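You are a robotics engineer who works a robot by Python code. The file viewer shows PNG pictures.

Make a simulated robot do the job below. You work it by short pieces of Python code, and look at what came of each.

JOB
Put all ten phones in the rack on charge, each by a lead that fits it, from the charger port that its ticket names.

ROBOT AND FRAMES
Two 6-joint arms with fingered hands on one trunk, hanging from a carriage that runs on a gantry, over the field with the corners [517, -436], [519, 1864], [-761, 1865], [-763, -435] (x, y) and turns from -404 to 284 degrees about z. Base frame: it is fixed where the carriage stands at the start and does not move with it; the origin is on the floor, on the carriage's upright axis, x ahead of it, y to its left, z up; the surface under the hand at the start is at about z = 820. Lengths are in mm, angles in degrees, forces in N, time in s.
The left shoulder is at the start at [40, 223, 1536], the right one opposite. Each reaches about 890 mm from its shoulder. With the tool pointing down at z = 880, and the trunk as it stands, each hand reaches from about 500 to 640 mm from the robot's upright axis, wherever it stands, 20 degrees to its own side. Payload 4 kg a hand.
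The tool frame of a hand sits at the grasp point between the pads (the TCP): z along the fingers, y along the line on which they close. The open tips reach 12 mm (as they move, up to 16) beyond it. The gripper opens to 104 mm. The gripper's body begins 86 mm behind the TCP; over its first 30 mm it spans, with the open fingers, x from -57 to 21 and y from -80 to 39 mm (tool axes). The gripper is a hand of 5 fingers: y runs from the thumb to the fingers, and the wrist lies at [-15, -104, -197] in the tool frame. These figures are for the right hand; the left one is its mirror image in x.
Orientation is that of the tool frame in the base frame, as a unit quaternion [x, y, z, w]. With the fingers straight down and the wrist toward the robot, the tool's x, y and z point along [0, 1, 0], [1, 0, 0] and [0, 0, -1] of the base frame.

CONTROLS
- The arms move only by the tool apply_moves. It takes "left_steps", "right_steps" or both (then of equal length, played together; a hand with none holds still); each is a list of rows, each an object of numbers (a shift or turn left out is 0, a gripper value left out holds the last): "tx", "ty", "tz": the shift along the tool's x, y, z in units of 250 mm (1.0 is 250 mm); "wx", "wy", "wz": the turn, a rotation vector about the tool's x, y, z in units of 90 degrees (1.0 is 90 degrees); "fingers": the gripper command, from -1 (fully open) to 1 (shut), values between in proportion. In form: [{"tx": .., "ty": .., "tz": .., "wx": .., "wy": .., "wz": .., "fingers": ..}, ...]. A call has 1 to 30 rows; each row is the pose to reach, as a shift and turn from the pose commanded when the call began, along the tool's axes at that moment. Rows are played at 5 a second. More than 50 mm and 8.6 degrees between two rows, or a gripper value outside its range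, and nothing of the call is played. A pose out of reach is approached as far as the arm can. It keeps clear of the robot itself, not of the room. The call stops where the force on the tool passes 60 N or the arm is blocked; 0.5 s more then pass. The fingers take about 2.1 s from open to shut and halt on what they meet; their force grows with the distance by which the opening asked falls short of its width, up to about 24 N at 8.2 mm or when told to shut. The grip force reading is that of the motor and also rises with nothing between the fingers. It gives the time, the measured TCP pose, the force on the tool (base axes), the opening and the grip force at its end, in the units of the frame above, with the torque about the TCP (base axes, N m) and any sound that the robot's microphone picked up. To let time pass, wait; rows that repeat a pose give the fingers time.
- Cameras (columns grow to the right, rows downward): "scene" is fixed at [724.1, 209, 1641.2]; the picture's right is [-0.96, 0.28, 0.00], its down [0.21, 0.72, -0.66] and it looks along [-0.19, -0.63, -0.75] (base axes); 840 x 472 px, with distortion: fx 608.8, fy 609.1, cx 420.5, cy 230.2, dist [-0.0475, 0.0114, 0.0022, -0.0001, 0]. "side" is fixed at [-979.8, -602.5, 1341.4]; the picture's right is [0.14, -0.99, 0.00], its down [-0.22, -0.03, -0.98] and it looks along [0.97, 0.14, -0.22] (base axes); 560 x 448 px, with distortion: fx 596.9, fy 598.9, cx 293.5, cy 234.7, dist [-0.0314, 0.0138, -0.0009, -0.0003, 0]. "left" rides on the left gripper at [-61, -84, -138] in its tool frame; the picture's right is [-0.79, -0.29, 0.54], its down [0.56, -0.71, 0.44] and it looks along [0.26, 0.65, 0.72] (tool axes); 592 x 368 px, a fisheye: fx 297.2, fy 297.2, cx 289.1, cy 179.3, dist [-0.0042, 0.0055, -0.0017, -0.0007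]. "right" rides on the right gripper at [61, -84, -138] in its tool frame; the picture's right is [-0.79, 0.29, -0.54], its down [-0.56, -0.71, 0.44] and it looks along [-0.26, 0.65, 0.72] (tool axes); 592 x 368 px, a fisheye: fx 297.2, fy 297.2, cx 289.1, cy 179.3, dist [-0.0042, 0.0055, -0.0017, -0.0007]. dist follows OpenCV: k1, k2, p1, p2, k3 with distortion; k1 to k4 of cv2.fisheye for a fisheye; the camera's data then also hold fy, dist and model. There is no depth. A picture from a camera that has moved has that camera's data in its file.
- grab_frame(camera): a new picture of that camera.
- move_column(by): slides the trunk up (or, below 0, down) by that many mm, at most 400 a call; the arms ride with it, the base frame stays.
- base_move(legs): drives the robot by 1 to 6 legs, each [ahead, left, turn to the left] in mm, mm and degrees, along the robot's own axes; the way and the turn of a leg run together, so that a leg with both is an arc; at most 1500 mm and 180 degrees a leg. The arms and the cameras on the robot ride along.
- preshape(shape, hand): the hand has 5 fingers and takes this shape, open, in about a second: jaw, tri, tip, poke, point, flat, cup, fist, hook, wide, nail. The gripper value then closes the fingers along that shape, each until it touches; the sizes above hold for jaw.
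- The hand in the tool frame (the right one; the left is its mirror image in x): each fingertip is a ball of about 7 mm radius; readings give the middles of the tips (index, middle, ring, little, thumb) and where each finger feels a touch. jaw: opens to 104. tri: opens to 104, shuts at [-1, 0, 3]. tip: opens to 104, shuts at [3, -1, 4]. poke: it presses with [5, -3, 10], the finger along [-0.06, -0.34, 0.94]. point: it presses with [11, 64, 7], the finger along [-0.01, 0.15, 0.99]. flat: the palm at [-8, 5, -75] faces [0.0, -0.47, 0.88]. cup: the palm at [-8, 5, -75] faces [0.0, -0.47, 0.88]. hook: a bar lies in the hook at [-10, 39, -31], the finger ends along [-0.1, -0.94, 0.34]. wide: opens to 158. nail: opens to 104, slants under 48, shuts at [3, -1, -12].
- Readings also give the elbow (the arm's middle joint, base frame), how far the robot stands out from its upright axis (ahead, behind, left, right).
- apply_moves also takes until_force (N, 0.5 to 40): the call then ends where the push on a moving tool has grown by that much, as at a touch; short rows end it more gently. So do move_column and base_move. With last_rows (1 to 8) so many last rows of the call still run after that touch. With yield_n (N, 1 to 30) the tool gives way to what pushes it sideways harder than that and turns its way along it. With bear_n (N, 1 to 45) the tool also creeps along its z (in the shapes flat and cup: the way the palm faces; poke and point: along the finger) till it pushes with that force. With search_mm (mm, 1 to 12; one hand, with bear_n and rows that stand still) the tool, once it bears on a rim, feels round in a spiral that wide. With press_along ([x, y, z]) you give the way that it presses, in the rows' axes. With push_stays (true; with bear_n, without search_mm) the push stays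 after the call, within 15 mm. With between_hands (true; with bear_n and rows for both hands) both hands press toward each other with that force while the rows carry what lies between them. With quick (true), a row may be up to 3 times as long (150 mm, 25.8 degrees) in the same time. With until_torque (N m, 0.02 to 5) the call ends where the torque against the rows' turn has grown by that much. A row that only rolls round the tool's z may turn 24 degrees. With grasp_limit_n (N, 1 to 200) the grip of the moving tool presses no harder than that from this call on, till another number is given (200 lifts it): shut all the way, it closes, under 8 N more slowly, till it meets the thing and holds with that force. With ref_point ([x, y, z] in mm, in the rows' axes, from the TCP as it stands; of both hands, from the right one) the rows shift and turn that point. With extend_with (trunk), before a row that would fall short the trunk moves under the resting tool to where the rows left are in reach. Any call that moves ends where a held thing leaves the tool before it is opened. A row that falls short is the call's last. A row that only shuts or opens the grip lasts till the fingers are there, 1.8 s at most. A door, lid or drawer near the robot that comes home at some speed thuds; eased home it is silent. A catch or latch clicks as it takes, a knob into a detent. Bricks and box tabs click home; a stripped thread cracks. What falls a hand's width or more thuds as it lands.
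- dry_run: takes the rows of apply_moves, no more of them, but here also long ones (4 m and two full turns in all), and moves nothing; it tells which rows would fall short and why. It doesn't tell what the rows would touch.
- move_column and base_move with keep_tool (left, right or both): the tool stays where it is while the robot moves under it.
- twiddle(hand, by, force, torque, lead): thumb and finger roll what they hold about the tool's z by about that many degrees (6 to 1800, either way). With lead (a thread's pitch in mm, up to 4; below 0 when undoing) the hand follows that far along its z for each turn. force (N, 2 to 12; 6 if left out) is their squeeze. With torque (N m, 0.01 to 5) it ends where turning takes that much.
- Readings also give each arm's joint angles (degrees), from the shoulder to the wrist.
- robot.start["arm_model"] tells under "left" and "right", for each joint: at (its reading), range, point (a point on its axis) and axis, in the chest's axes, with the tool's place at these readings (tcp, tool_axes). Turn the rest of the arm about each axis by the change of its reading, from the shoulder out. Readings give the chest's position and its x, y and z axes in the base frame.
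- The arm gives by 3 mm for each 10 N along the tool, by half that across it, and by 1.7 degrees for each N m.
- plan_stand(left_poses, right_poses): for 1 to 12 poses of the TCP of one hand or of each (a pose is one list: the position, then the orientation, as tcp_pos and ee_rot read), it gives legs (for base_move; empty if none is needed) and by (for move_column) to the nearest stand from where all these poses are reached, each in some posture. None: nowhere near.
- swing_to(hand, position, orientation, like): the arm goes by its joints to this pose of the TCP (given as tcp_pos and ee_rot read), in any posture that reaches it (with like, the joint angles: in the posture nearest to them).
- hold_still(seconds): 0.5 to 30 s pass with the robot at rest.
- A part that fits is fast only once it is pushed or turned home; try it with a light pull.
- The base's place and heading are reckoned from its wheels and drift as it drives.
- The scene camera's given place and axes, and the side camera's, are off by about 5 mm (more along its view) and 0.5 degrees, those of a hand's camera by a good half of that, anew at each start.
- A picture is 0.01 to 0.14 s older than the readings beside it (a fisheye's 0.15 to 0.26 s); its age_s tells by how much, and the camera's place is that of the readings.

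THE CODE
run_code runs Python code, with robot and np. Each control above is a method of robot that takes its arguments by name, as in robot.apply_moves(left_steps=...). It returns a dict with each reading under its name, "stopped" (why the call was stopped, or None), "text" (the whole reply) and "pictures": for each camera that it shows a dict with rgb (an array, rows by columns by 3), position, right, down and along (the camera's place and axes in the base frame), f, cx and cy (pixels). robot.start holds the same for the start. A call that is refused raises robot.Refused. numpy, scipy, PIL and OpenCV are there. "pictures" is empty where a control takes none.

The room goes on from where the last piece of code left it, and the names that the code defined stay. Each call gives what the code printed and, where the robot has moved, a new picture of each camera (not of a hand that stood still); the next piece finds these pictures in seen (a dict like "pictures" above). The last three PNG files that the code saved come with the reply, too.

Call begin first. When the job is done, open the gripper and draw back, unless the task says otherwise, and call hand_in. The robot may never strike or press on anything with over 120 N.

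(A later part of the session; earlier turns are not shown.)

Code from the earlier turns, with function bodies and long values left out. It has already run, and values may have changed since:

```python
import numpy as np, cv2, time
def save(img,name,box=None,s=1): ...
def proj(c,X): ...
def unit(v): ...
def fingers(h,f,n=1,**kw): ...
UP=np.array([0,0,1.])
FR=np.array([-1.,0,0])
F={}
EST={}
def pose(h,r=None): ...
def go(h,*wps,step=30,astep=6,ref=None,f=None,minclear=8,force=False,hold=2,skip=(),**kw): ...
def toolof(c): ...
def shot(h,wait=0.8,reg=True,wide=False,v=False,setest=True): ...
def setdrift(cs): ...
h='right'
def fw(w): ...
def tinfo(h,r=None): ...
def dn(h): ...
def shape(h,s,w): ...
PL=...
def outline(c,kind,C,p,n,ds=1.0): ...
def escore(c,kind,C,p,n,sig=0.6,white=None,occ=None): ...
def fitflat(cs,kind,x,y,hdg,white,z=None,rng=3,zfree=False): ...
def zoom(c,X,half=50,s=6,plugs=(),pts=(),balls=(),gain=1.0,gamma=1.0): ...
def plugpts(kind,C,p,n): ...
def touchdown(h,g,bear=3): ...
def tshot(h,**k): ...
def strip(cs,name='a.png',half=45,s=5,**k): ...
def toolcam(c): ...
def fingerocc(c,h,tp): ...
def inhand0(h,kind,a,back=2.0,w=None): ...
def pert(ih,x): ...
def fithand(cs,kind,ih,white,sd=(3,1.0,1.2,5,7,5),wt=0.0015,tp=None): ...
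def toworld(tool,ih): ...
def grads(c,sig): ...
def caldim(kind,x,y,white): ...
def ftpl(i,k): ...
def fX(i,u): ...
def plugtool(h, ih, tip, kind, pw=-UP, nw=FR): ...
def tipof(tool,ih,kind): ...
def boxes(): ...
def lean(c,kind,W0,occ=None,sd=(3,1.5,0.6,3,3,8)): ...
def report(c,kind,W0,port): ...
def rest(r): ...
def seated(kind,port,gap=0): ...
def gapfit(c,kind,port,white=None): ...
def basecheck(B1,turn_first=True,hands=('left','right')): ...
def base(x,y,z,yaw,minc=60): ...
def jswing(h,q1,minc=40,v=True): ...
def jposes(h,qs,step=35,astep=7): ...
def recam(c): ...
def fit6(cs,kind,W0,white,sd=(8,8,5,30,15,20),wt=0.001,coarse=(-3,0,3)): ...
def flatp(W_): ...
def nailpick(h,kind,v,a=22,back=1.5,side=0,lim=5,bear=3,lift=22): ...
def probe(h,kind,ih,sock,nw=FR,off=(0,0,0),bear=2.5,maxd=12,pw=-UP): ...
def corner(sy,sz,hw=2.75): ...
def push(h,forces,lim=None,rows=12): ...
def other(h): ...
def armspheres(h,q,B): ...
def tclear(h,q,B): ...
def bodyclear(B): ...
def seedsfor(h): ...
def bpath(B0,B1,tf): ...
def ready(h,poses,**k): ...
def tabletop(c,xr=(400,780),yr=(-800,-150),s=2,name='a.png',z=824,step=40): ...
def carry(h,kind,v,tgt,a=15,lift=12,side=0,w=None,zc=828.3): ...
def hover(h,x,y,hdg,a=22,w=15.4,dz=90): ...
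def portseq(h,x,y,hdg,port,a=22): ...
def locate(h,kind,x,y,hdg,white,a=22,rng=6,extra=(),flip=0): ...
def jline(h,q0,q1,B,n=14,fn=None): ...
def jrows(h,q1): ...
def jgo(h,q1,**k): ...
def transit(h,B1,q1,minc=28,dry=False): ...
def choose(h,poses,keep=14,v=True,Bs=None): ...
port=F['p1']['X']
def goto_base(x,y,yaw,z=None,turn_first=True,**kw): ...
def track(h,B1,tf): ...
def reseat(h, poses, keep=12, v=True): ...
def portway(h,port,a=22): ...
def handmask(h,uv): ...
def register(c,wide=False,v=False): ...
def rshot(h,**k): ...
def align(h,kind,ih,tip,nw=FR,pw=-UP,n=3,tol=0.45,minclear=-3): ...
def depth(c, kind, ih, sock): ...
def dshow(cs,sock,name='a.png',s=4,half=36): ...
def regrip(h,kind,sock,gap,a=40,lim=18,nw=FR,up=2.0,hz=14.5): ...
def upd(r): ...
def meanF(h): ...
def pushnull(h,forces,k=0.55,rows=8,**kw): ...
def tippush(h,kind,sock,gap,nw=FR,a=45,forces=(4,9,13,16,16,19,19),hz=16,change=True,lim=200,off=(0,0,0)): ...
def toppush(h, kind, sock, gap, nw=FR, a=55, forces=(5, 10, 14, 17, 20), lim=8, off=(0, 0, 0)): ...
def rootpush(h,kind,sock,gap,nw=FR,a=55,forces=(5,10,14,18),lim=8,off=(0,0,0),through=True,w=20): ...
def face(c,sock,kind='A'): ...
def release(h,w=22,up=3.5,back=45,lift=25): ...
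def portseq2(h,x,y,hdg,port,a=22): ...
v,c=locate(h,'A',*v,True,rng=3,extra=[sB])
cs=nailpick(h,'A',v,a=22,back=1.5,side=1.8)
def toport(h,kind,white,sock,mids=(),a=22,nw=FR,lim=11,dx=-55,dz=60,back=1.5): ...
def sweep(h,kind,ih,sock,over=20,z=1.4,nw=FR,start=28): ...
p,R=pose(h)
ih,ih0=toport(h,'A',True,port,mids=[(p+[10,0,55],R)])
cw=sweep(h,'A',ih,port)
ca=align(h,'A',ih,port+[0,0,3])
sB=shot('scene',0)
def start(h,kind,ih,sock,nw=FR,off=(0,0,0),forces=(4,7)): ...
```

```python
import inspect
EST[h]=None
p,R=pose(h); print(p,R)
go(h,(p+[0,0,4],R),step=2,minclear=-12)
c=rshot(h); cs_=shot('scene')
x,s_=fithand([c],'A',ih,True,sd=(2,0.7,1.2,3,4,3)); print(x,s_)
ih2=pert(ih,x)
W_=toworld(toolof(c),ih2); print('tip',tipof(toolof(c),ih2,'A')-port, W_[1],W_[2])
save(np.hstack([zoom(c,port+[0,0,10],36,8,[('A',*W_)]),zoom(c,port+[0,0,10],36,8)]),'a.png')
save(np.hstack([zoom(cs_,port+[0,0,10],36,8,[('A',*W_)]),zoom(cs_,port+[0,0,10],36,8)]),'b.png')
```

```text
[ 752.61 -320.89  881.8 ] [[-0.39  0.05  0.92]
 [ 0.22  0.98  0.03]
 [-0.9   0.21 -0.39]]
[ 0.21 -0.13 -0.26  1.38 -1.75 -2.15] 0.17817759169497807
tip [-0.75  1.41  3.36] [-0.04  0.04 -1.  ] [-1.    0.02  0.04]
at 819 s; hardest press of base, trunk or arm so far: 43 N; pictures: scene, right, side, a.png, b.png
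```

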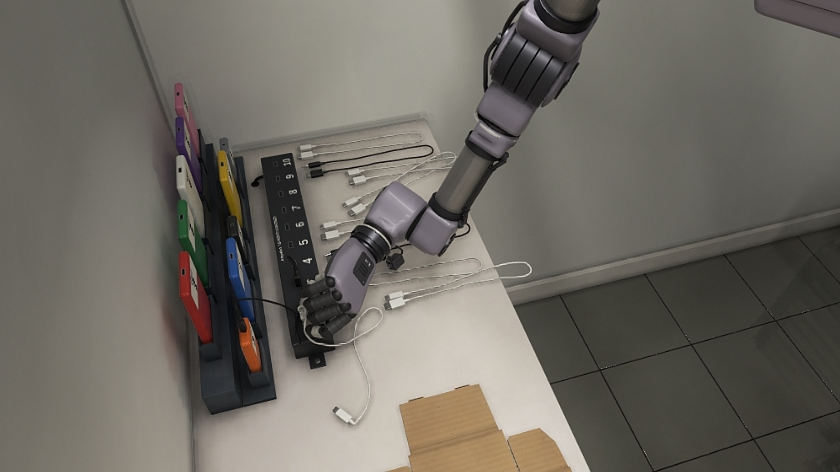

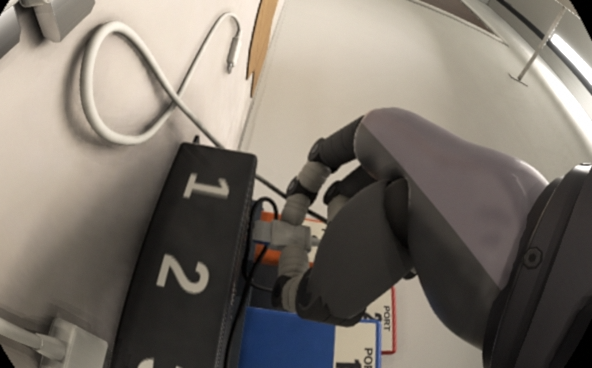

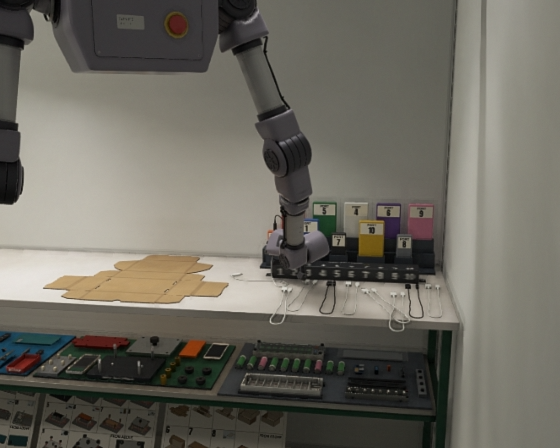

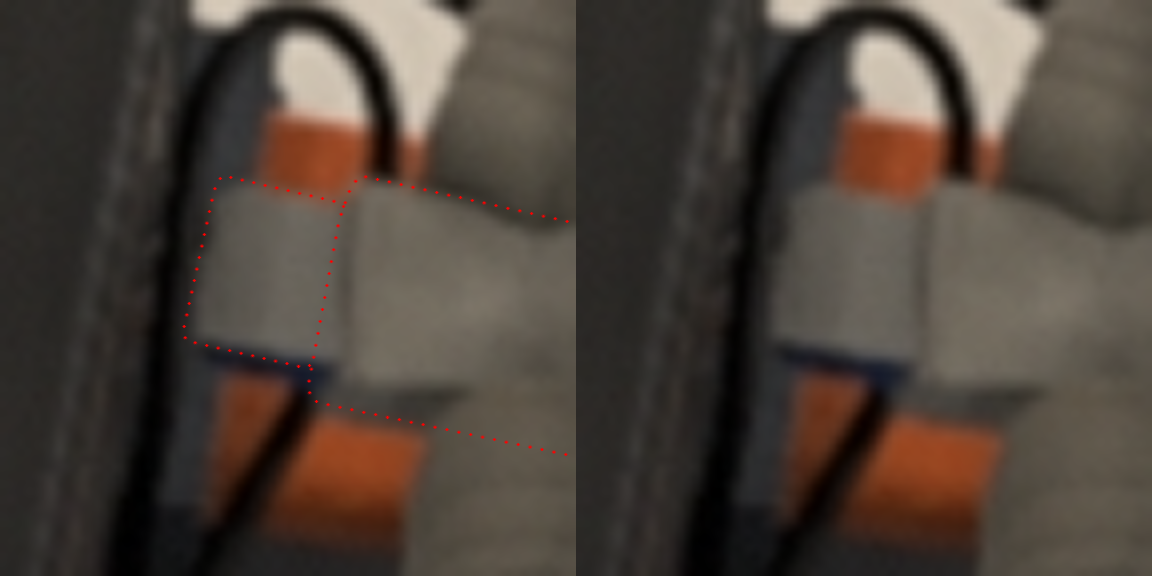

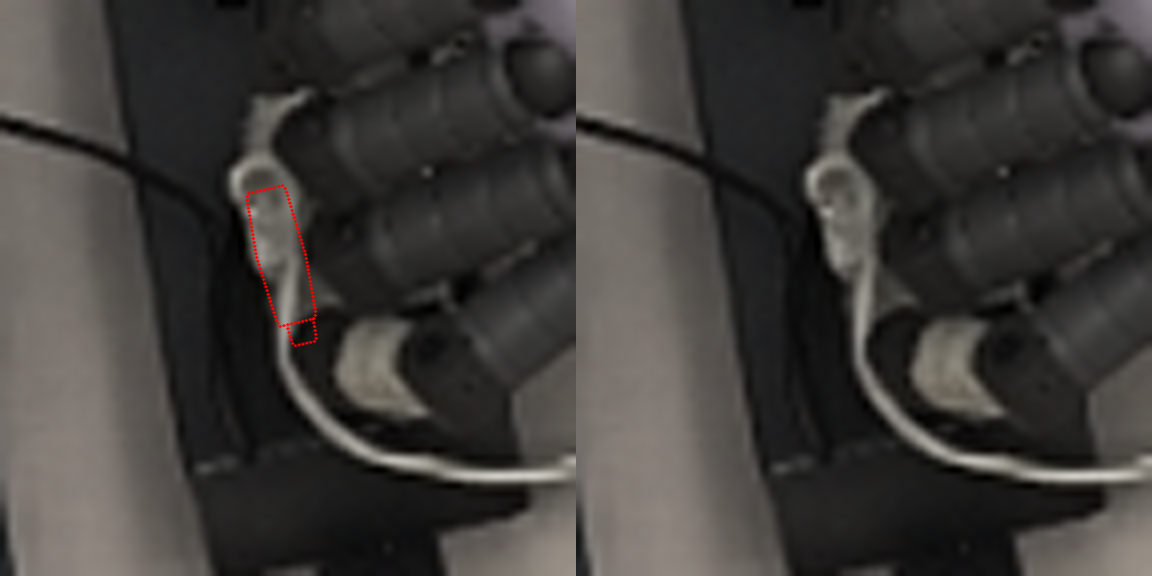

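```python
ih=ih2
t=start(h,'A',ih,port,off=(0,0,0))
print(t)
```

```text
align err [ 0.16  0.19 -0.21] n 2 tries 1
 probe [0 0 0] -> [ 1.32 -0.9  -1.06] n 2 []
r w 8.7 g 11.2 F [0.35, 0.33, 2.7] I [8.1, 9.8, -11.1] T [-0.8, -13.6, -13.1] touch [[6.5, 5.6, -10.2], None, None, None, [0.3, -8.5, -13.2]] [] 
  plug tip [1.31 0.37 2.94] slip [-3.98 -0.23 -2.89]
[1.31 0.37 2.94]
at 825 s; hardest press of base, trunk or arm so far: 43 N; pictures: scene, right, side, a.png
```

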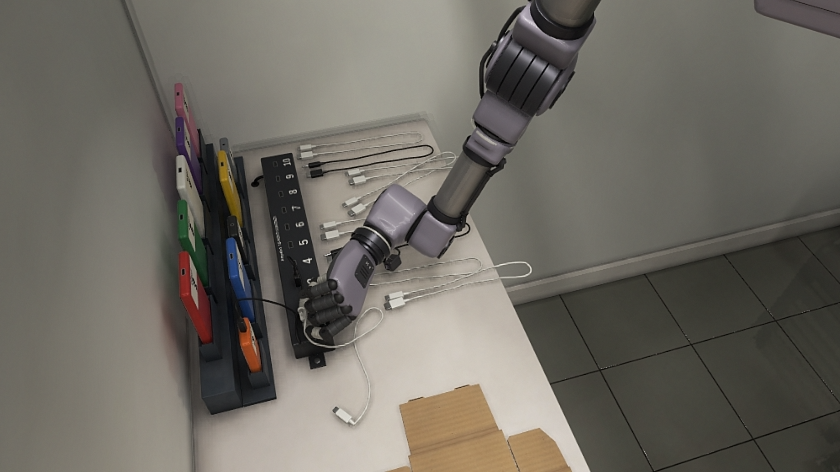

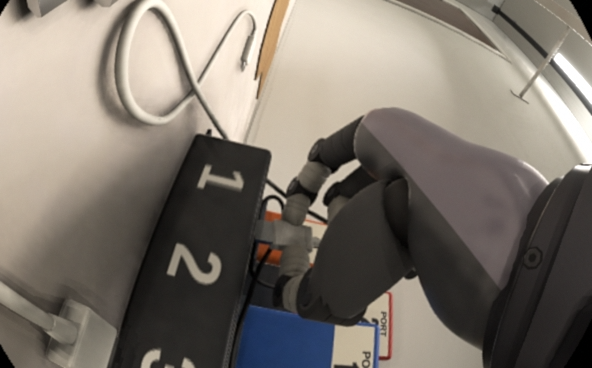

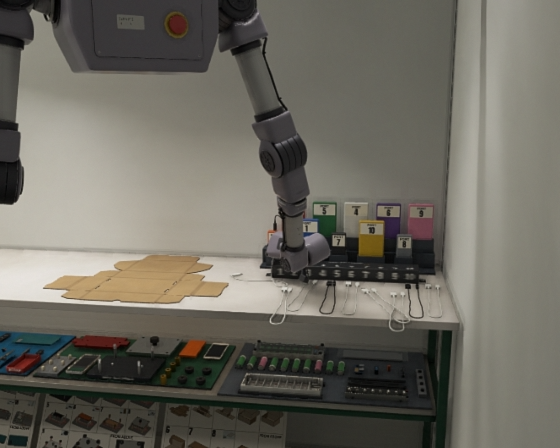

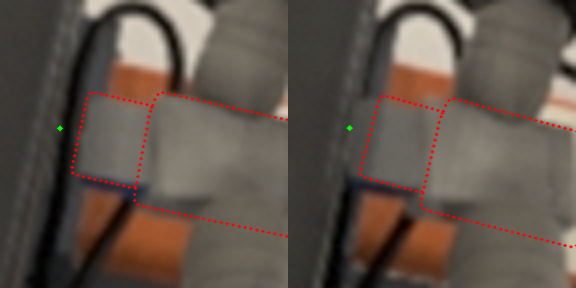

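```python
EST[h]=None
p,R=pose(h); go(h,(p+[0,0,5],R),step=2,minclear=-12)
c=rshot(h); 
ims=[shot('scene') for i in range(6)]
cs_=ims[-1]; cs_['rgb']=np.mean([i['rgb'].astype(float) for i in ims],0).astype(np.uint8)
W_=toworld(toolof(c),ih); print('tip',tipof(toolof(c),ih,'A')-port, W_[1],W_[2])
pts=[F['p%d'%i]['X'] for i in range(1,11)]
save(np.hstack([zoom(cs_,port+[0,0,10],40,7,[('A',*W_)],pts,gamma=0.6),zoom(cs_,F['p5']['X'],60,7*40/60,[],pts,gamma=0.6)]),'b.png')
save(np.hstack([zoom(c,port+[0,0,10],36,8,[('A',*W_)],[port],gamma=0.7),zoom(c,port+[0,0,10],36,8,gamma=0.7)]),'a.png')
print(c['position'],c.keys())
print(list(F.keys()))
```

```text
tip [ 0.22 -2.3   3.3 ] [ 0. -0. -1.] [-1.  0. -0.]
[ 594.4  -400.7   862.41] dict_keys(['position', 'right', 'down', 'along', 'f', 'cx', 'cy', 'fy', 'dist', 'model', 'age_s', 'rgb', 'hand', 'raw', 'tp', 'tR', 'cal', 'n', 'tips', 'ft'])
['d1', 'p1', 'd2', 'p2', 'd3', 'p3', 'd4', 'p4', 'd5', 'p5', 'd6', 'p6', 'd7', 'p7', 'd8', 'p8', 'd9', 'p9', 'd10', 'p10', 's_orange', 't_orange', 's_blue', 't_blue', 's_black', 't_black', 's_yellow', 't_yellow', 's_grey', 't_grey', 's_red', 't_red', 's_green', 't_green', 's_white', 't_white', 's_purple', 't_purple', 's_pink', 't_pink', 'f1', 'f2', 'f3', 'f4', 'f5', 'f6', 'f7', 'f8', 'f9', 'f10', '0_orange', '1_orange', '2_orange', '3_orange', 'u_orange', 'v_orange', 'w_orange', '0_blue', '1_blue', '2_blue', '3_blue', 'u_blue', 'v_blue', 'w_blue', '0_black', '1_black', '2_black', '3_black', 'u_black', 'v_black', 'w_black', '0_yellow', '1_yellow', '2_yellow', '3_yellow', 'u_yellow', 'v_yellow', 'w_yellow', '0_grey', '1_grey', '2_grey', '3_grey', 'u_grey', 'v_grey', 'w_grey', '0_red', '1_red', '2_red', '3_red', 'u_red', 'v_red', 'w_red', '0_green', '1_green', '2_green', '3_green', 'u_green', 'v_green',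 'w_green', 'u_white', 'v_white', 'w_white', '0_purple', '1_purple', '2_purple', '3_purple', 'u_purple', 'v_purple', 'w_purple', '0_pink', '1_pink', '2_pink', '3_pink', 'u_pink', 'v_pink', 'w_pink']
at 831 s; hardest press of base, trunk or arm so far: 43 N; pictures: scene, right, side, b.png, a.png
```

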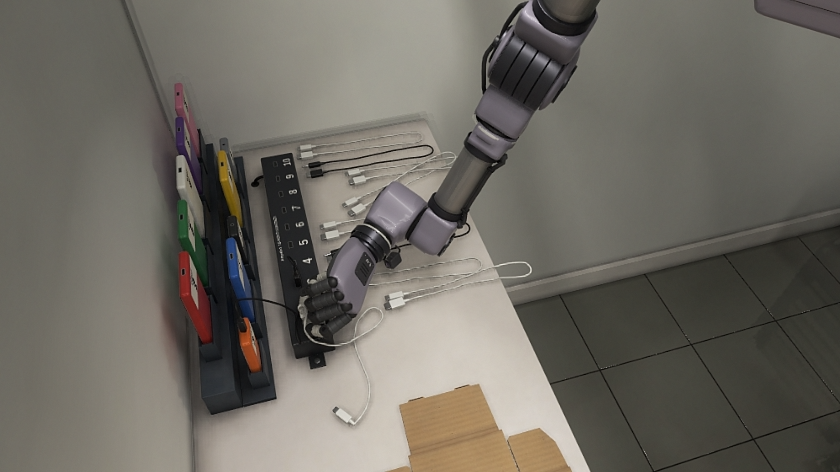

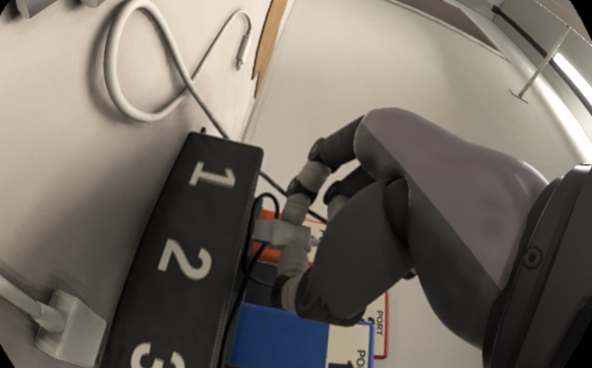

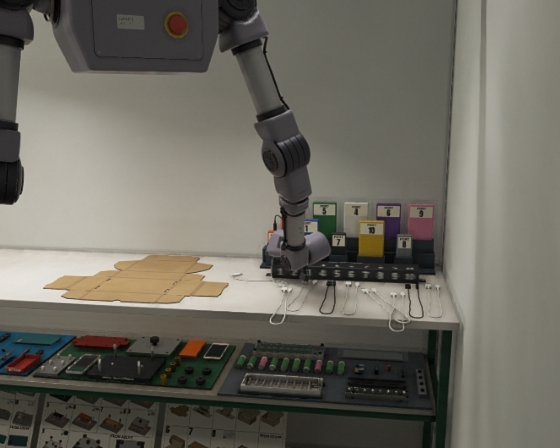

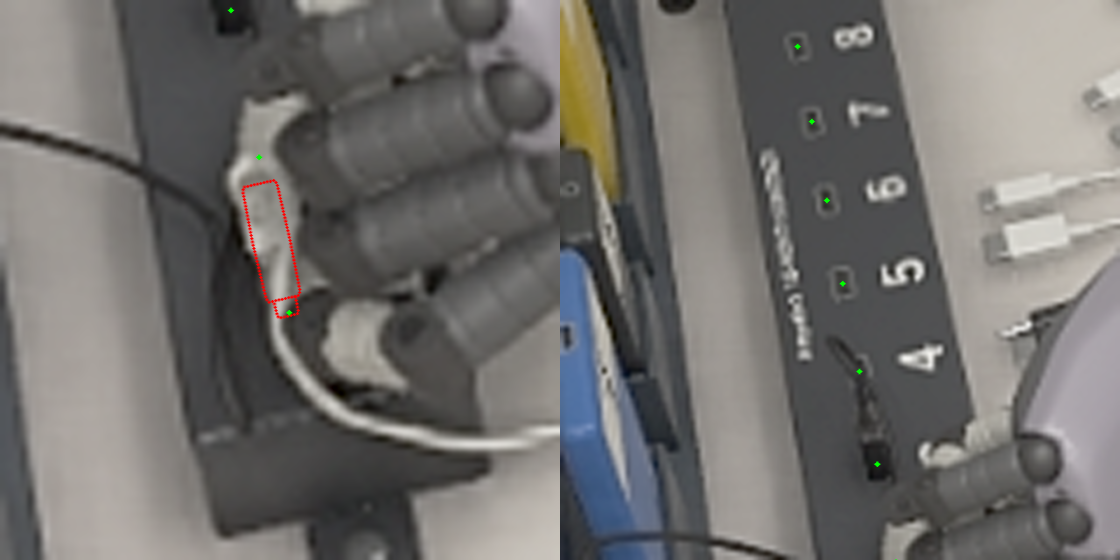

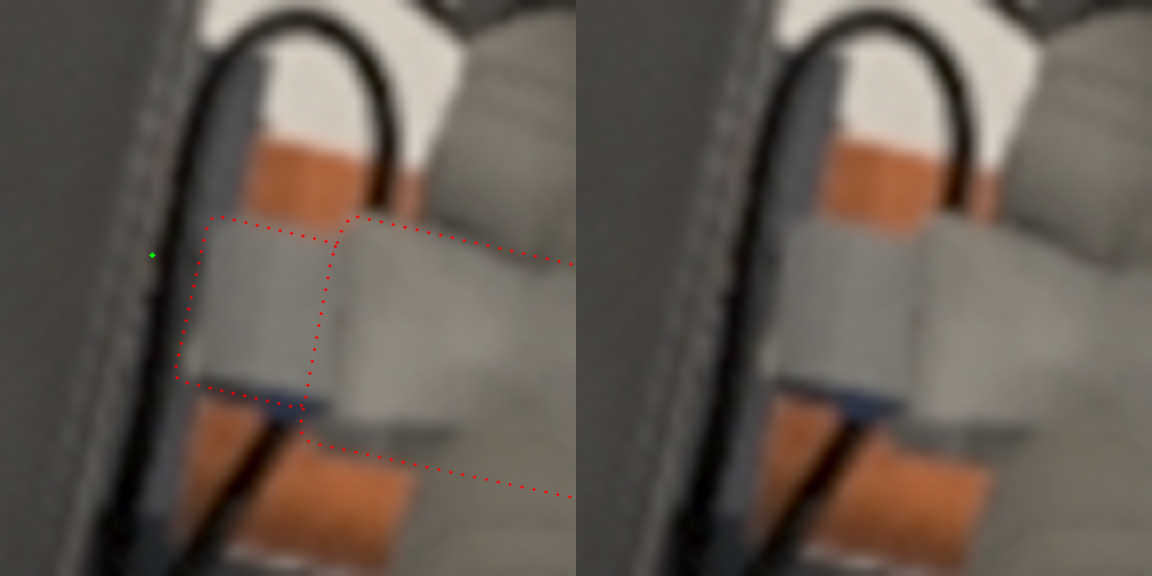

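```python
def align2(h,kind,ih,tip,nw=FR,pw=-UP,n=6,tol=0.35,minclear=-12,v=True):
    es=[]
    for i in range(n):
        go(h,plugtool(h,ih,tip,kind,pw,nw),step=10,minclear=minclear); c=rshot(h); e=tipof(toolof(c),ih,kind)-tip; es.append(np.round(e,1).tolist())
        if np.linalg.norm(e[:2])<tol or c['n']<2: break
    if v: print(' align',es,'n',c['n'])
    return c
def bear(h,f,rows=6,**kw):
    r=upd(robot.apply_moves(**{h+'_steps':[{}]*rows},bear_n=f,press_along=dn(h),**kw)); EST[h]=None; return r
def probe2(h,kind,ih,sock,nw=FR,off=(0,0,0),f=2.5,z=1.8):
    c=align2(h,kind,ih,sock+np.array(off)+[0,0,z],nw); bear(h,f); c2=rshot(h); e=tipof(toolof(c2),ih,kind)-sock
    print(' probe',np.array(off),'->',e,'n',c2['n']); tinfo(h); return c,c2,e
ca,cb,e=probe2(h,'A',ih,port)
save(np.hstack([zoom(c_,port+[0,0,10],36,7,[('A',*toworld(toolof(c_),ih))],[port],gamma=0.7) for c_ in (ca,cb)]),'a.png')
```

```text
align [[-0.3, 0.6, -0.3], [-0.4, -0.3, -0.2], [0.8, 0.1, 0.7], [-0.2, 0.7, 0.8], [0.3, -0.7, -0.3], [0.0, 0.8, 0.3]] n 2
 probe [0 0 0] -> [ 0.17  0.45 -1.08] n 2
r w 8.7 g 11.0 F [0.07, 0.37, 2.06] I [8.1, 9.8, -11.1] T [-2.3, -13.4, -12.4] touch [[6.2, 6.4, -10.7], None, None, None, [0.0, -8.9, -12.9]] []
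at 843 s; hardest press of base, trunk or arm so far: 43 N; pictures: scene, right, side, a.png
```

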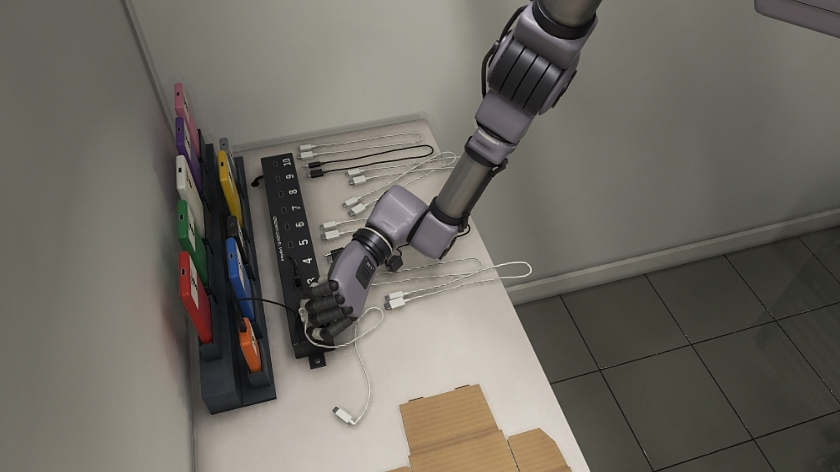

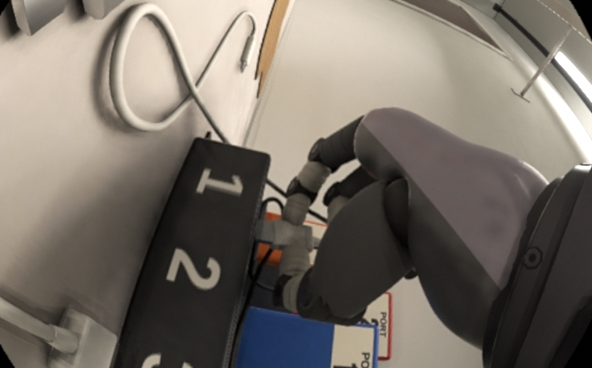

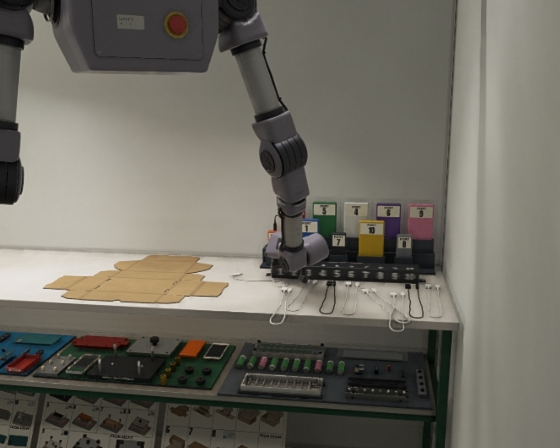

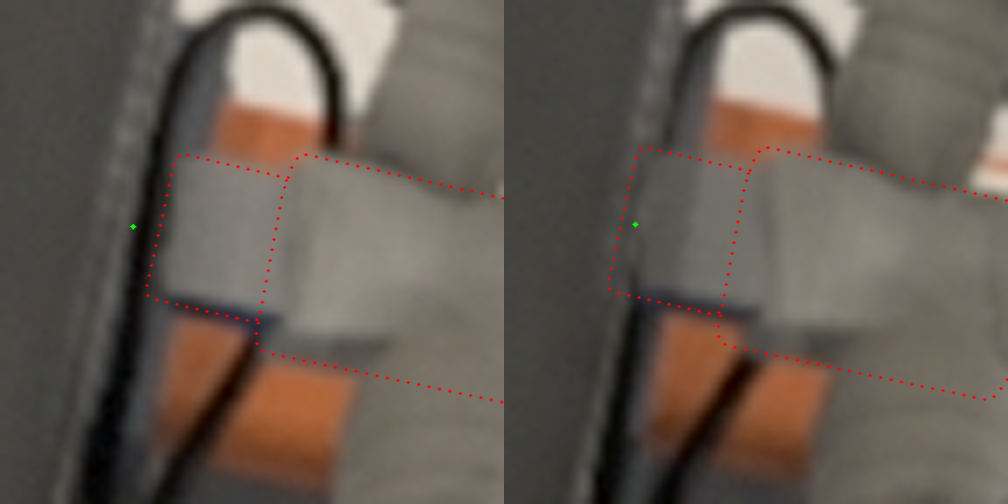

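```python
def tipT(ih,kind): return ih[0]+ih[1]*(PL[kind]['L']/2+PL[kind]['l'])
def wiggle(h,ih,kind,pat,f=3,**kw):
    R=pose(h)[1]; rows=[]
    for dx,dy,yw in pat:
        t=R.T@np.array([dx,dy,0.])/250; w=R.T@np.array([0,0,yw*1.0])/90
        rows.append(dict(tx=float(t[0]),ty=float(t[1]),tz=float(t[2]),wx=float(w[0]),wy=float(w[1]),wz=float(w[2])))
    r=upd(robot.apply_moves(**{h+'_steps':rows},bear_n=f,press_along=dn(h),ref_point=[float(v) for v in tipT(ih,kind)],**kw)); EST[h]=None
    return r
print(tipT(ih,'A'), tipof(toolof(cb),ih,'A'), toolof(cb)[0]+toolof(cb)[1]@tipT(ih,'A'))
cs=[]
for pat in ([(0,0,y) for y in (2,4,6,8,8,8)],[(0,0,y) for y in (-2,-4,-6,-8,-10,-12,-14,-16,-16,-16)]):
    wiggle(h,ih,'A',pat); c=rshot(h); cs.append(c); e=tipof(toolof(c),ih,'A')-port; print(e); tinfo(h)
    if e[2]<-2.3: break
save(np.hstack([zoom(c_,port+[0,0,10],36,7,[('A',*toworld(toolof(c_),ih))],[port],gamma=0.7) for c_ in cs]),'a.png')
```

```text
[21.64 -5.43 -0.42] [ 741.01 -322.67  860.45] [ 741.01 -322.67  860.45]
[ 0.55  0.65 -1.68]
r w 8.4 g 11.2 F [-0.01, 0.41, 3.85] I [8.1, 9.8, -11.1] T [-2.3, -13.4, -12.4] touch [[6.4, 6.1, -11.4], None, None, None, [-0.1, -9.4, -13.2]] [] 
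[ 0.54 -0.01 -1.73]
r w 8.0 g 11.1 F [0.37, -0.15, 3.2] I [7.1, 9.8, -11.5] T [-2.3, -13.4, -12.4] touch [[5.1, 5.9, -11.3], None, None, None, [-0.1, -9.1, -12.3]] []
at 849 s; hardest press of base, trunk or arm so far: 43 N; pictures: scene, right, side, a.png
```

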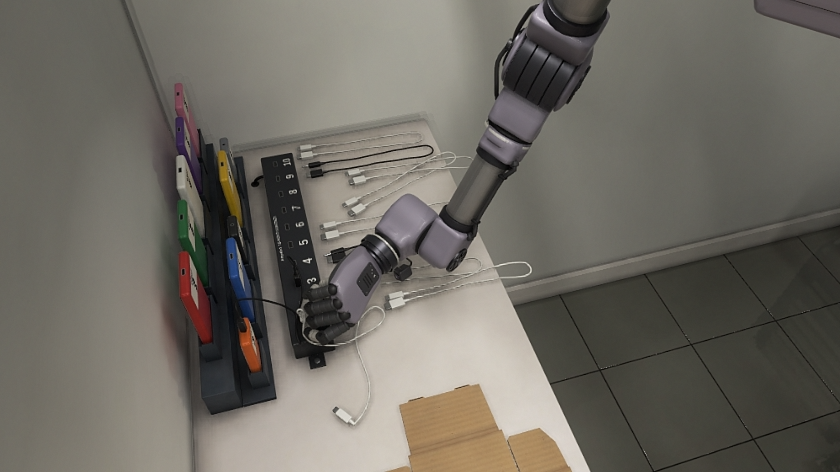

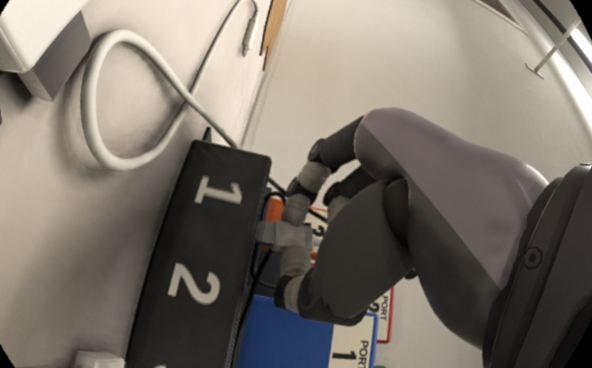

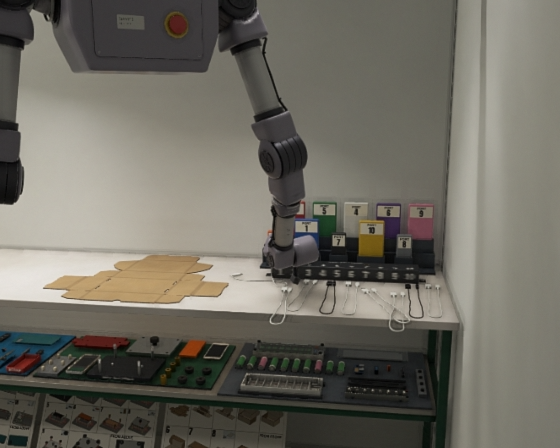

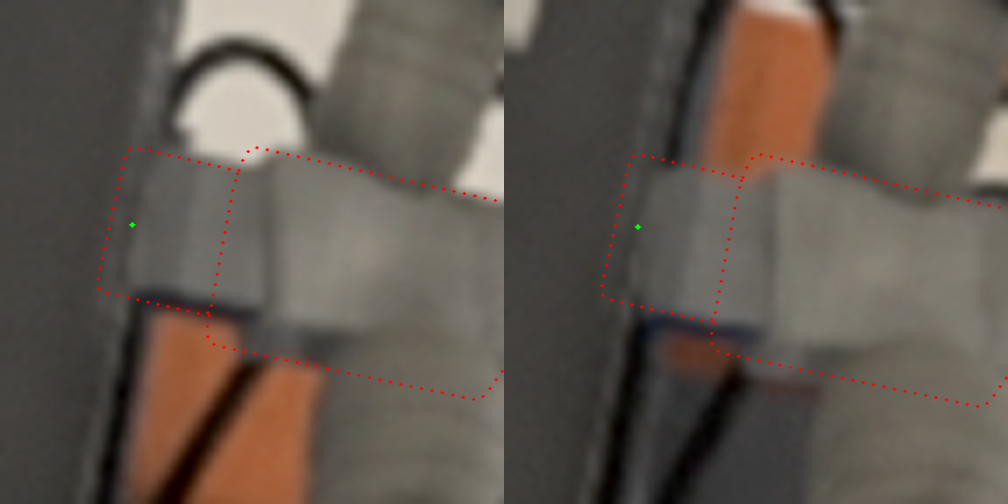

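```python
p,R=pose(h); go(h,(p+[0,0,8],R),step=3,minclear=-12)
go(h,plugtool(h,ih,port+[-8,-6,22],'A'),step=8,minclear=-12); c=rshot(h)
go(h,plugtool(h,ih,port+[-8,-6,22],'A'),step=8,minclear=-12); 
ims=[rshot(h) for i in range(4)]; c=ims[-1]; c['rgb']=np.mean([i['rgb'].astype(float) for i in ims],0).astype(np.uint8)
W_=toworld(toolof(c),ih)
ct=toolcam(c)
save(np.hstack([zoom(ct,ih[0]+5*ih[1],36,8,[('A',*ih)],gamma=0.7),zoom(ct,ih[0]+5*ih[1],36,8,gamma=0.7)]),'a.png')
ims=[shot('scene') for i in range(6)]
cs_=ims[-1]; cs_['rgb']=np.mean([i['rgb'].astype(float) for i in ims],0).astype(np.uint8)
save(np.hstack([zoom(cs_,W_[0],30,9,[('A',*W_)],pts,gamma=0.6),zoom(cs_,W_[0],30,9,gamma=0.6)]),'b.png')
print(PL, ih, proj(ct,ih[0]+5*ih[1]))
```

```text
{'A': {'L': 23.0, 'W': 15.4, 'T': 7.2, 'l': 9.2, 'w': 11.6, 't': 4.5}, 'C': {'L': 22.5, 'W': 10.6, 'T': 5.8, 'l': 7.0, 'w': 8.0, 't': 2.6}, 'O': {'L': 23.0, 'W': 8.4, 'T': 7.4, 'l': 14.0, 'w': 3.0, 't': 3.3}} (array([ 2.61, -1.84, -7.73]), array([ 0.92, -0.17,  0.35]), array([ 0.35, -0.03, -0.94])) [280.13 234.79]
at 860 s; hardest press of base, trunk or arm so far: 43 N; pictures: scene, right, side, a.png, b.png
```

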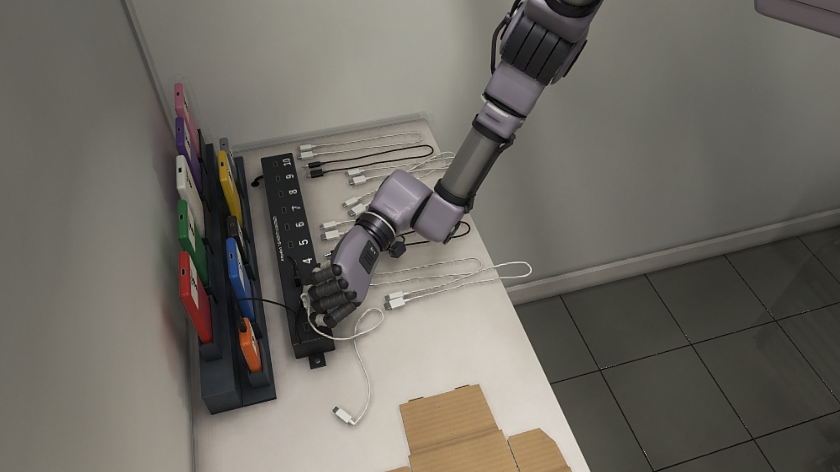

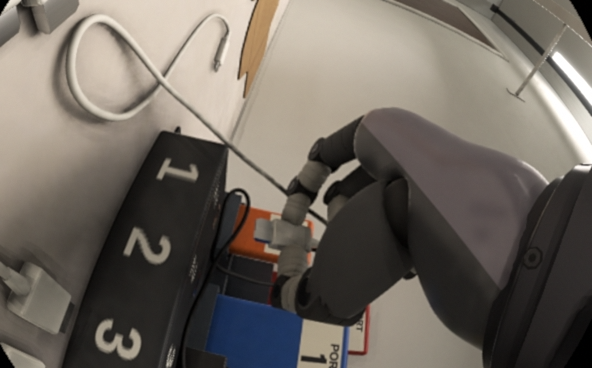

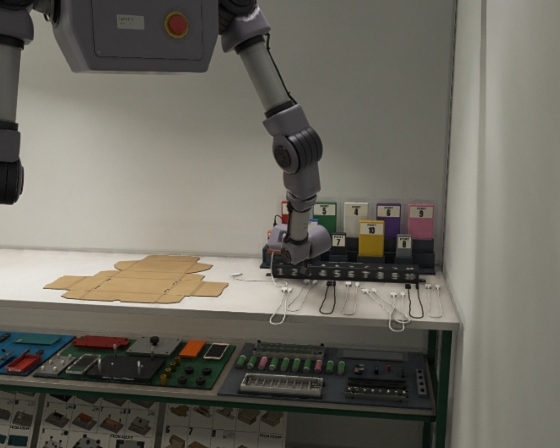

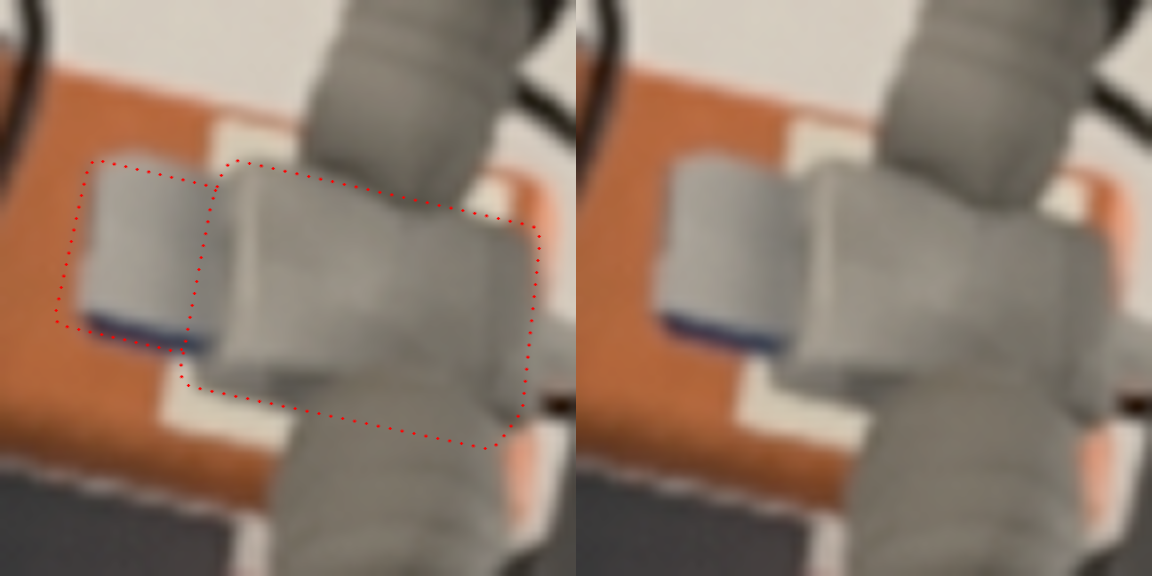

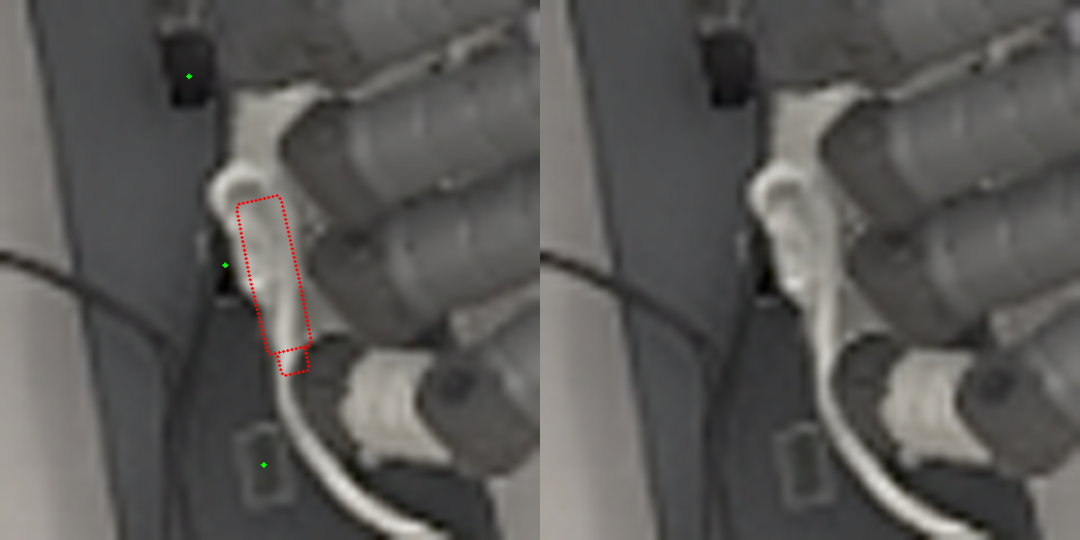

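```python
from scipy import ndimage as ndi
from scipy.optimize import least_squares
import cv2
def pcoord(W,uvw):
    C,p,n=W; v=np.cross(n,p); return C+np.asarray(uvw,float)@np.array([p,v,n])
def plines(kind,sv):
    d=PL[kind]; L,Wd,T,l,w,t=d['L']/2,d['W']/2,d['T']/2,d['l'],d['w']/2,d['t']/2
    b=1.3
    # name, a, b, offset tolerance (px)
    return [('end',(L+l,-w+.8,t),(L+l,w-.8,t),0.25),
            ('tfar',(L+1.5,-sv*w,t),(L+l-.8,-sv*w,t),0.25),
            ('tnear',(L+1.5,sv*w,t),(L+l-.8,sv*w,t),0.4),
            ('trear',(L+1.5,sv*w,-t),(L+l-.8,sv*w,-t),0.4),
            ('bev',(L-b,-Wd+1.5,T),(L-b,Wd-1.5,T),1.5),
            ('bfar',(L-2,-sv*Wd,T-.6),(-L+2,-sv*Wd,T-.6),0.6),
            ('top',(-L+b,-Wd+1.5,T),(-L+b,Wd-1.5,T),1.5)]
def findline(im,a,b,rng=3.0,drng=9,occ=None):
    d=b-a; Ln=np.linalg.norm(d); d=d/Ln; nn=np.array([-d[1],d[0]]); m=(a+b)/2; s=np.linspace(-Ln/2,Ln/2,max(8,int(Ln*1.5)))
    if occ is not None:
        ok=~occ(m+s[:,None]*d); s=s[ok]
        if len(s)<7: return None
    sc=s.mean(); offs=np.arange(-rng,rng+.01,0.1); angs=np.radians(np.arange(-drng,drng+.01,0.5))
    O=offs[:,None,None]+(s-sc)[None,None,:]*np.tan(angs)[None,:,None]
    def smp(O_):
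        P=m+s[None,None,:,None]*d+O_[...,None]*nn
        return np.stack([ndi.map_coordinates(im[...,k],[P[...,1],P[...,0]],order=3,prefilter=False) for k in range(3)],-1)
    G=(smp(O+.5)-smp(O-.5)); S=np.sqrt(np.linalg.norm(G,axis=-1)+1e-9); U=G/(S[...,None]+1e-9)
    sc_=np.linalg.norm(U.mean(2),axis=-1)**2
    w_=sc_*np.exp(-0.5*(offs[:,None]/(rng*1.2))**2)
    i,j=np.unravel_index(np.argmax(w_),w_.shape)
    col=sc_[:,j]
    while 0<i<len(offs)-1 and max(col[i-1],col[i+1])>col[i]: i+=1 if col[i+1]>col[i-1] else -1
    if i in (0,len(offs)-1): return None
    j=int(np.argmax(sc_[max(0,i-2):i+3].max(0)))
    e=[m+s_*d+(offs[i]+(s_-sc)*np.tan(angs[j]))*nn for s_ in (s.min(),s.max())]
    return e,sc_[i,j],np.degrees(angs[j]),offs[i]
def linefit(c,kind,W0,sd=(3,1.0,1.0,6,6,6),it=3,occ=None,v=True,use=None):
    im=np.stack([ndi.spline_filter(np.sqrt(c['rgb'][...,k].astype(float))*10) for k in range(3)],-1); x=np.zeros(6); sd=np.array(sd,float)
    for k in range(it):
        W=pert(W0,x); sv=np.sign(np.cross(W[2],W[1])@(c['position']-W[0])); M=[]
        for nm,a,b,tol in plines(kind,sv):
            if use and nm not in use: continue
            r=findline(im,proj(c,pcoord(W,a)),proj(c,pcoord(W,b)),rng=(3.0 if k==0 else 1.6) if nm not in('tnear','trear') else 1.6,occ=occ)
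            if r is None or r[1]<1.2: continue
            M.append((nm,a,b,tol,r))
        def res(x_):
            W_=pert(W0,x_); out=[]
            for nm,a,b,tol,r in M:
                A,B=proj(c,pcoord(W_,a)),proj(c,pcoord(W_,b)); d=unit(B-A); nn=np.array([-d[1],d[0]]); e=[(q-A)@nn for q in r[0]]
                sg=0.15+0.6/r[1]
                out+=[(e[0]+e[1])/2/np.hypot(tol,sg/2),(e[1]-e[0])/(sg*1.4)]
            return np.r_[out,x_/sd]
        s=least_squares(res,x,loss='soft_l1',f_scale=1.5); x=s.x
    cov=np.linalg.inv(s.jac.T@s.jac)
    if v: print('  linefit',x,'sd',np.sqrt(np.diag(cov)),[(m[0],round(m[4][1],1),m[4][2],round(m[4][3],1)) for m in M])
    return x,M
def lshow(c,kind,W,M,half=32,s=9,gamma=0.7):
    u=proj(c,W[0]+4*W[1]); A=np.array([[s,0,s*(half-u[0])],[0,s,s*(half-u[1])]])
    im=cv2.warpAffine(((c['rgb']/255.)**gamma*255).astype(np.uint8),A,(2*half*s,2*half*s),flags=cv2.INTER_CUBIC); f=lambda q:tuple(int(round(v)) for v in A@np.r_[q,1])
    sv=np.sign(np.cross(W[2],W[1])@(c['position']-W[0]))
    for nm,a,b,tol in plines(kind,sv): cv2.line(im,f(proj(c,pcoord(W,a))),f(proj(c,pcoord(W,b))),(255,0,0),1)
    for m in M:
        for q in m[4][0]: cv2.circle(im,f(q),3,(0,255,0),-1)
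    return im
print(pert(ih,np.array([1,0,0,0,0,0.]))[0]-ih[0],pert(ih,np.array([0,1,0,0,0,0.]))[0]-ih[0],pert(ih,np.array([0,0,1,0,0,0.]))[0]-ih[0],ih[1],ih[2])
for k in (3,4,5):
    x=np.zeros(6); x[k]=10; w_=pert(ih,x); print(k,w_[1]@ih[2],w_[1]@np.cross(ih[2],ih[1]),w_[2]@np.cross(ih[2],ih[1]))
occ=fingerocc(c,h,c['ft'])
x,M=linefit(ct,'A',ih,occ=occ); ih3=pert(ih,x)
print('tip moves',toolof(c)[1]@(tipT(ih3,'A')-tipT(ih,'A')), 'axis',toworld(toolof(c),ih3)[1])
save(np.hstack([lshow(ct,'A',ih,M),lshow(ct,'A',ih3,M)]),'a.png')
```

```text
[ 0.92 -0.17  0.35] [-0.17 -0.98 -0.03] [ 0.35 -0.03 -0.94] [ 0.92 -0.17  0.35] [ 0.35 -0.03 -0.94]
3 1.0130488159222134e-16 1.182150177331358e-17 -0.1736481776669305
4 -0.17364817766693033 1.0877164470737848e-17 -3.8287881153006846e-18
5 9.082337329821162e-17 0.17364817766693053 -1.7378187530941693e-17
  linefit [  0.14   0.15   0.32  -5.62 -11.76   3.5 ] sd [0.4  0.49 0.87 3.8  2.99 1.21] [('end', np.float64(18.1), np.float64(0.5), np.float64(0.0)), ('tfar', np.float64(12.1), np.float64(-9.0), np.float64(0.3)), ('tnear', np.float64(37.4), np.float64(0.0), np.float64(-0.6)), ('trear', np.float64(23.0), np.float64(3.0000000000000004), np.float64(-0.1)), ('bev', np.float64(11.4), np.float64(-2.5), np.float64(1.0)), ('bfar', np.float64(23.3), np.float64(0.0), np.float64(0.1))]
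tip moves [-4.48 -1.59  0.35] axis [-0.2  -0.08 -0.98]
at 860 s; hardest press of base, trunk or arm so far: 43 N; pictures: a.png
```

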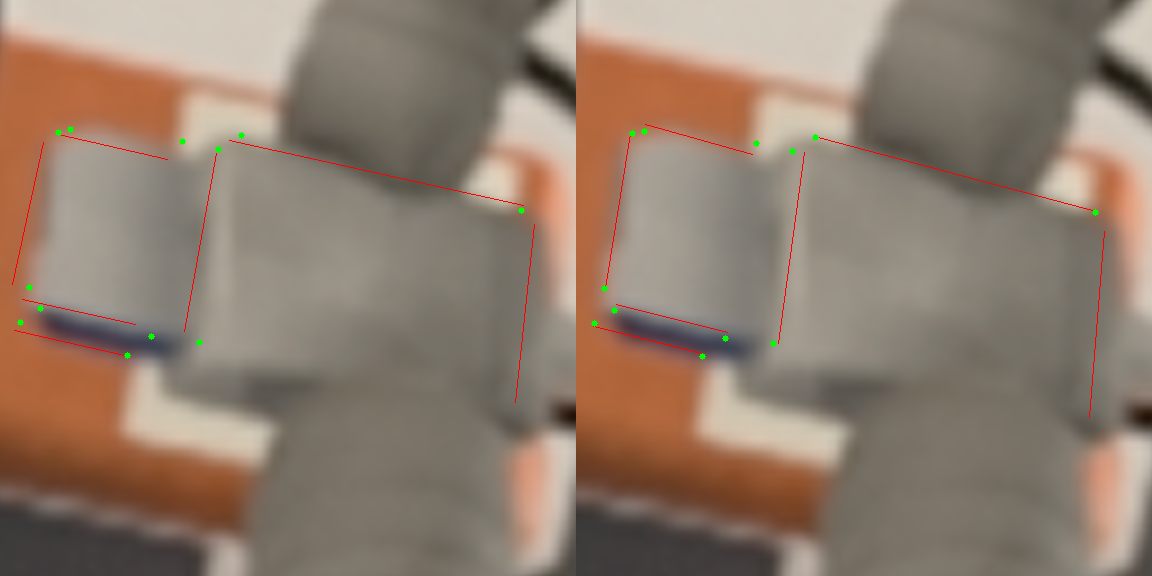

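```python
ih3=pert(ih,np.array([0.14,0.15,0.3,-3,-10.5,3.4])); pw=unit([-0.16,0,-1])
print(toolof(c)[1]@(tipT(ih3,'A')-tipT(ih,'A')))
def probe2(h,kind,ih,sock,nw=FR,off=(0,0,0),f=2.5,z=1.8,pw=-UP,tol=0.5):
    c=align2(h,kind,ih,sock+np.array(off)+[0,0,z],nw,pw,tol=tol); bear(h,f); c2=rshot(h); e=tipof(toolof(c2),ih,kind)-sock
    print(' probe',np.array(off),'->',e,'n',c2['n']); tinfo(h); return c,c2,e
go(h,plugtool(h,ih3,port+[-3,0,7],'A',pw),step=6,minclear=-12); rshot(h)
ca,cb,e=probe2(h,'A',ih3,port,pw=pw,z=2)
save(np.hstack([zoom(c_,port+[0,0,10],36,7,[('A',*toworld(toolof(c_),ih3))],[port],gamma=0.7) for c_ in (ca,cb)]),'a.png')
```

```text
[-4.04 -1.44  0.26]
 align [[0.8, 1.3, -1.0], [0.0, -0.3, 0.2]] n 3
 probe [0 0 0] -> [ 0.47 -0.12 -1.45] n 3
r w 8.2 g 11.4 F [0.53, -0.27, 2.43] I [7.4, 10.2, -11.5] T [-1.9, -13.8, -13.0] touch [[6.5, 6.9, -10.5], None, None, None, [0.1, -8.8, -13.0]] []
at 868 s; hardest press of base, trunk or arm so far: 43 N; pictures: scene, right, side, a.png
```

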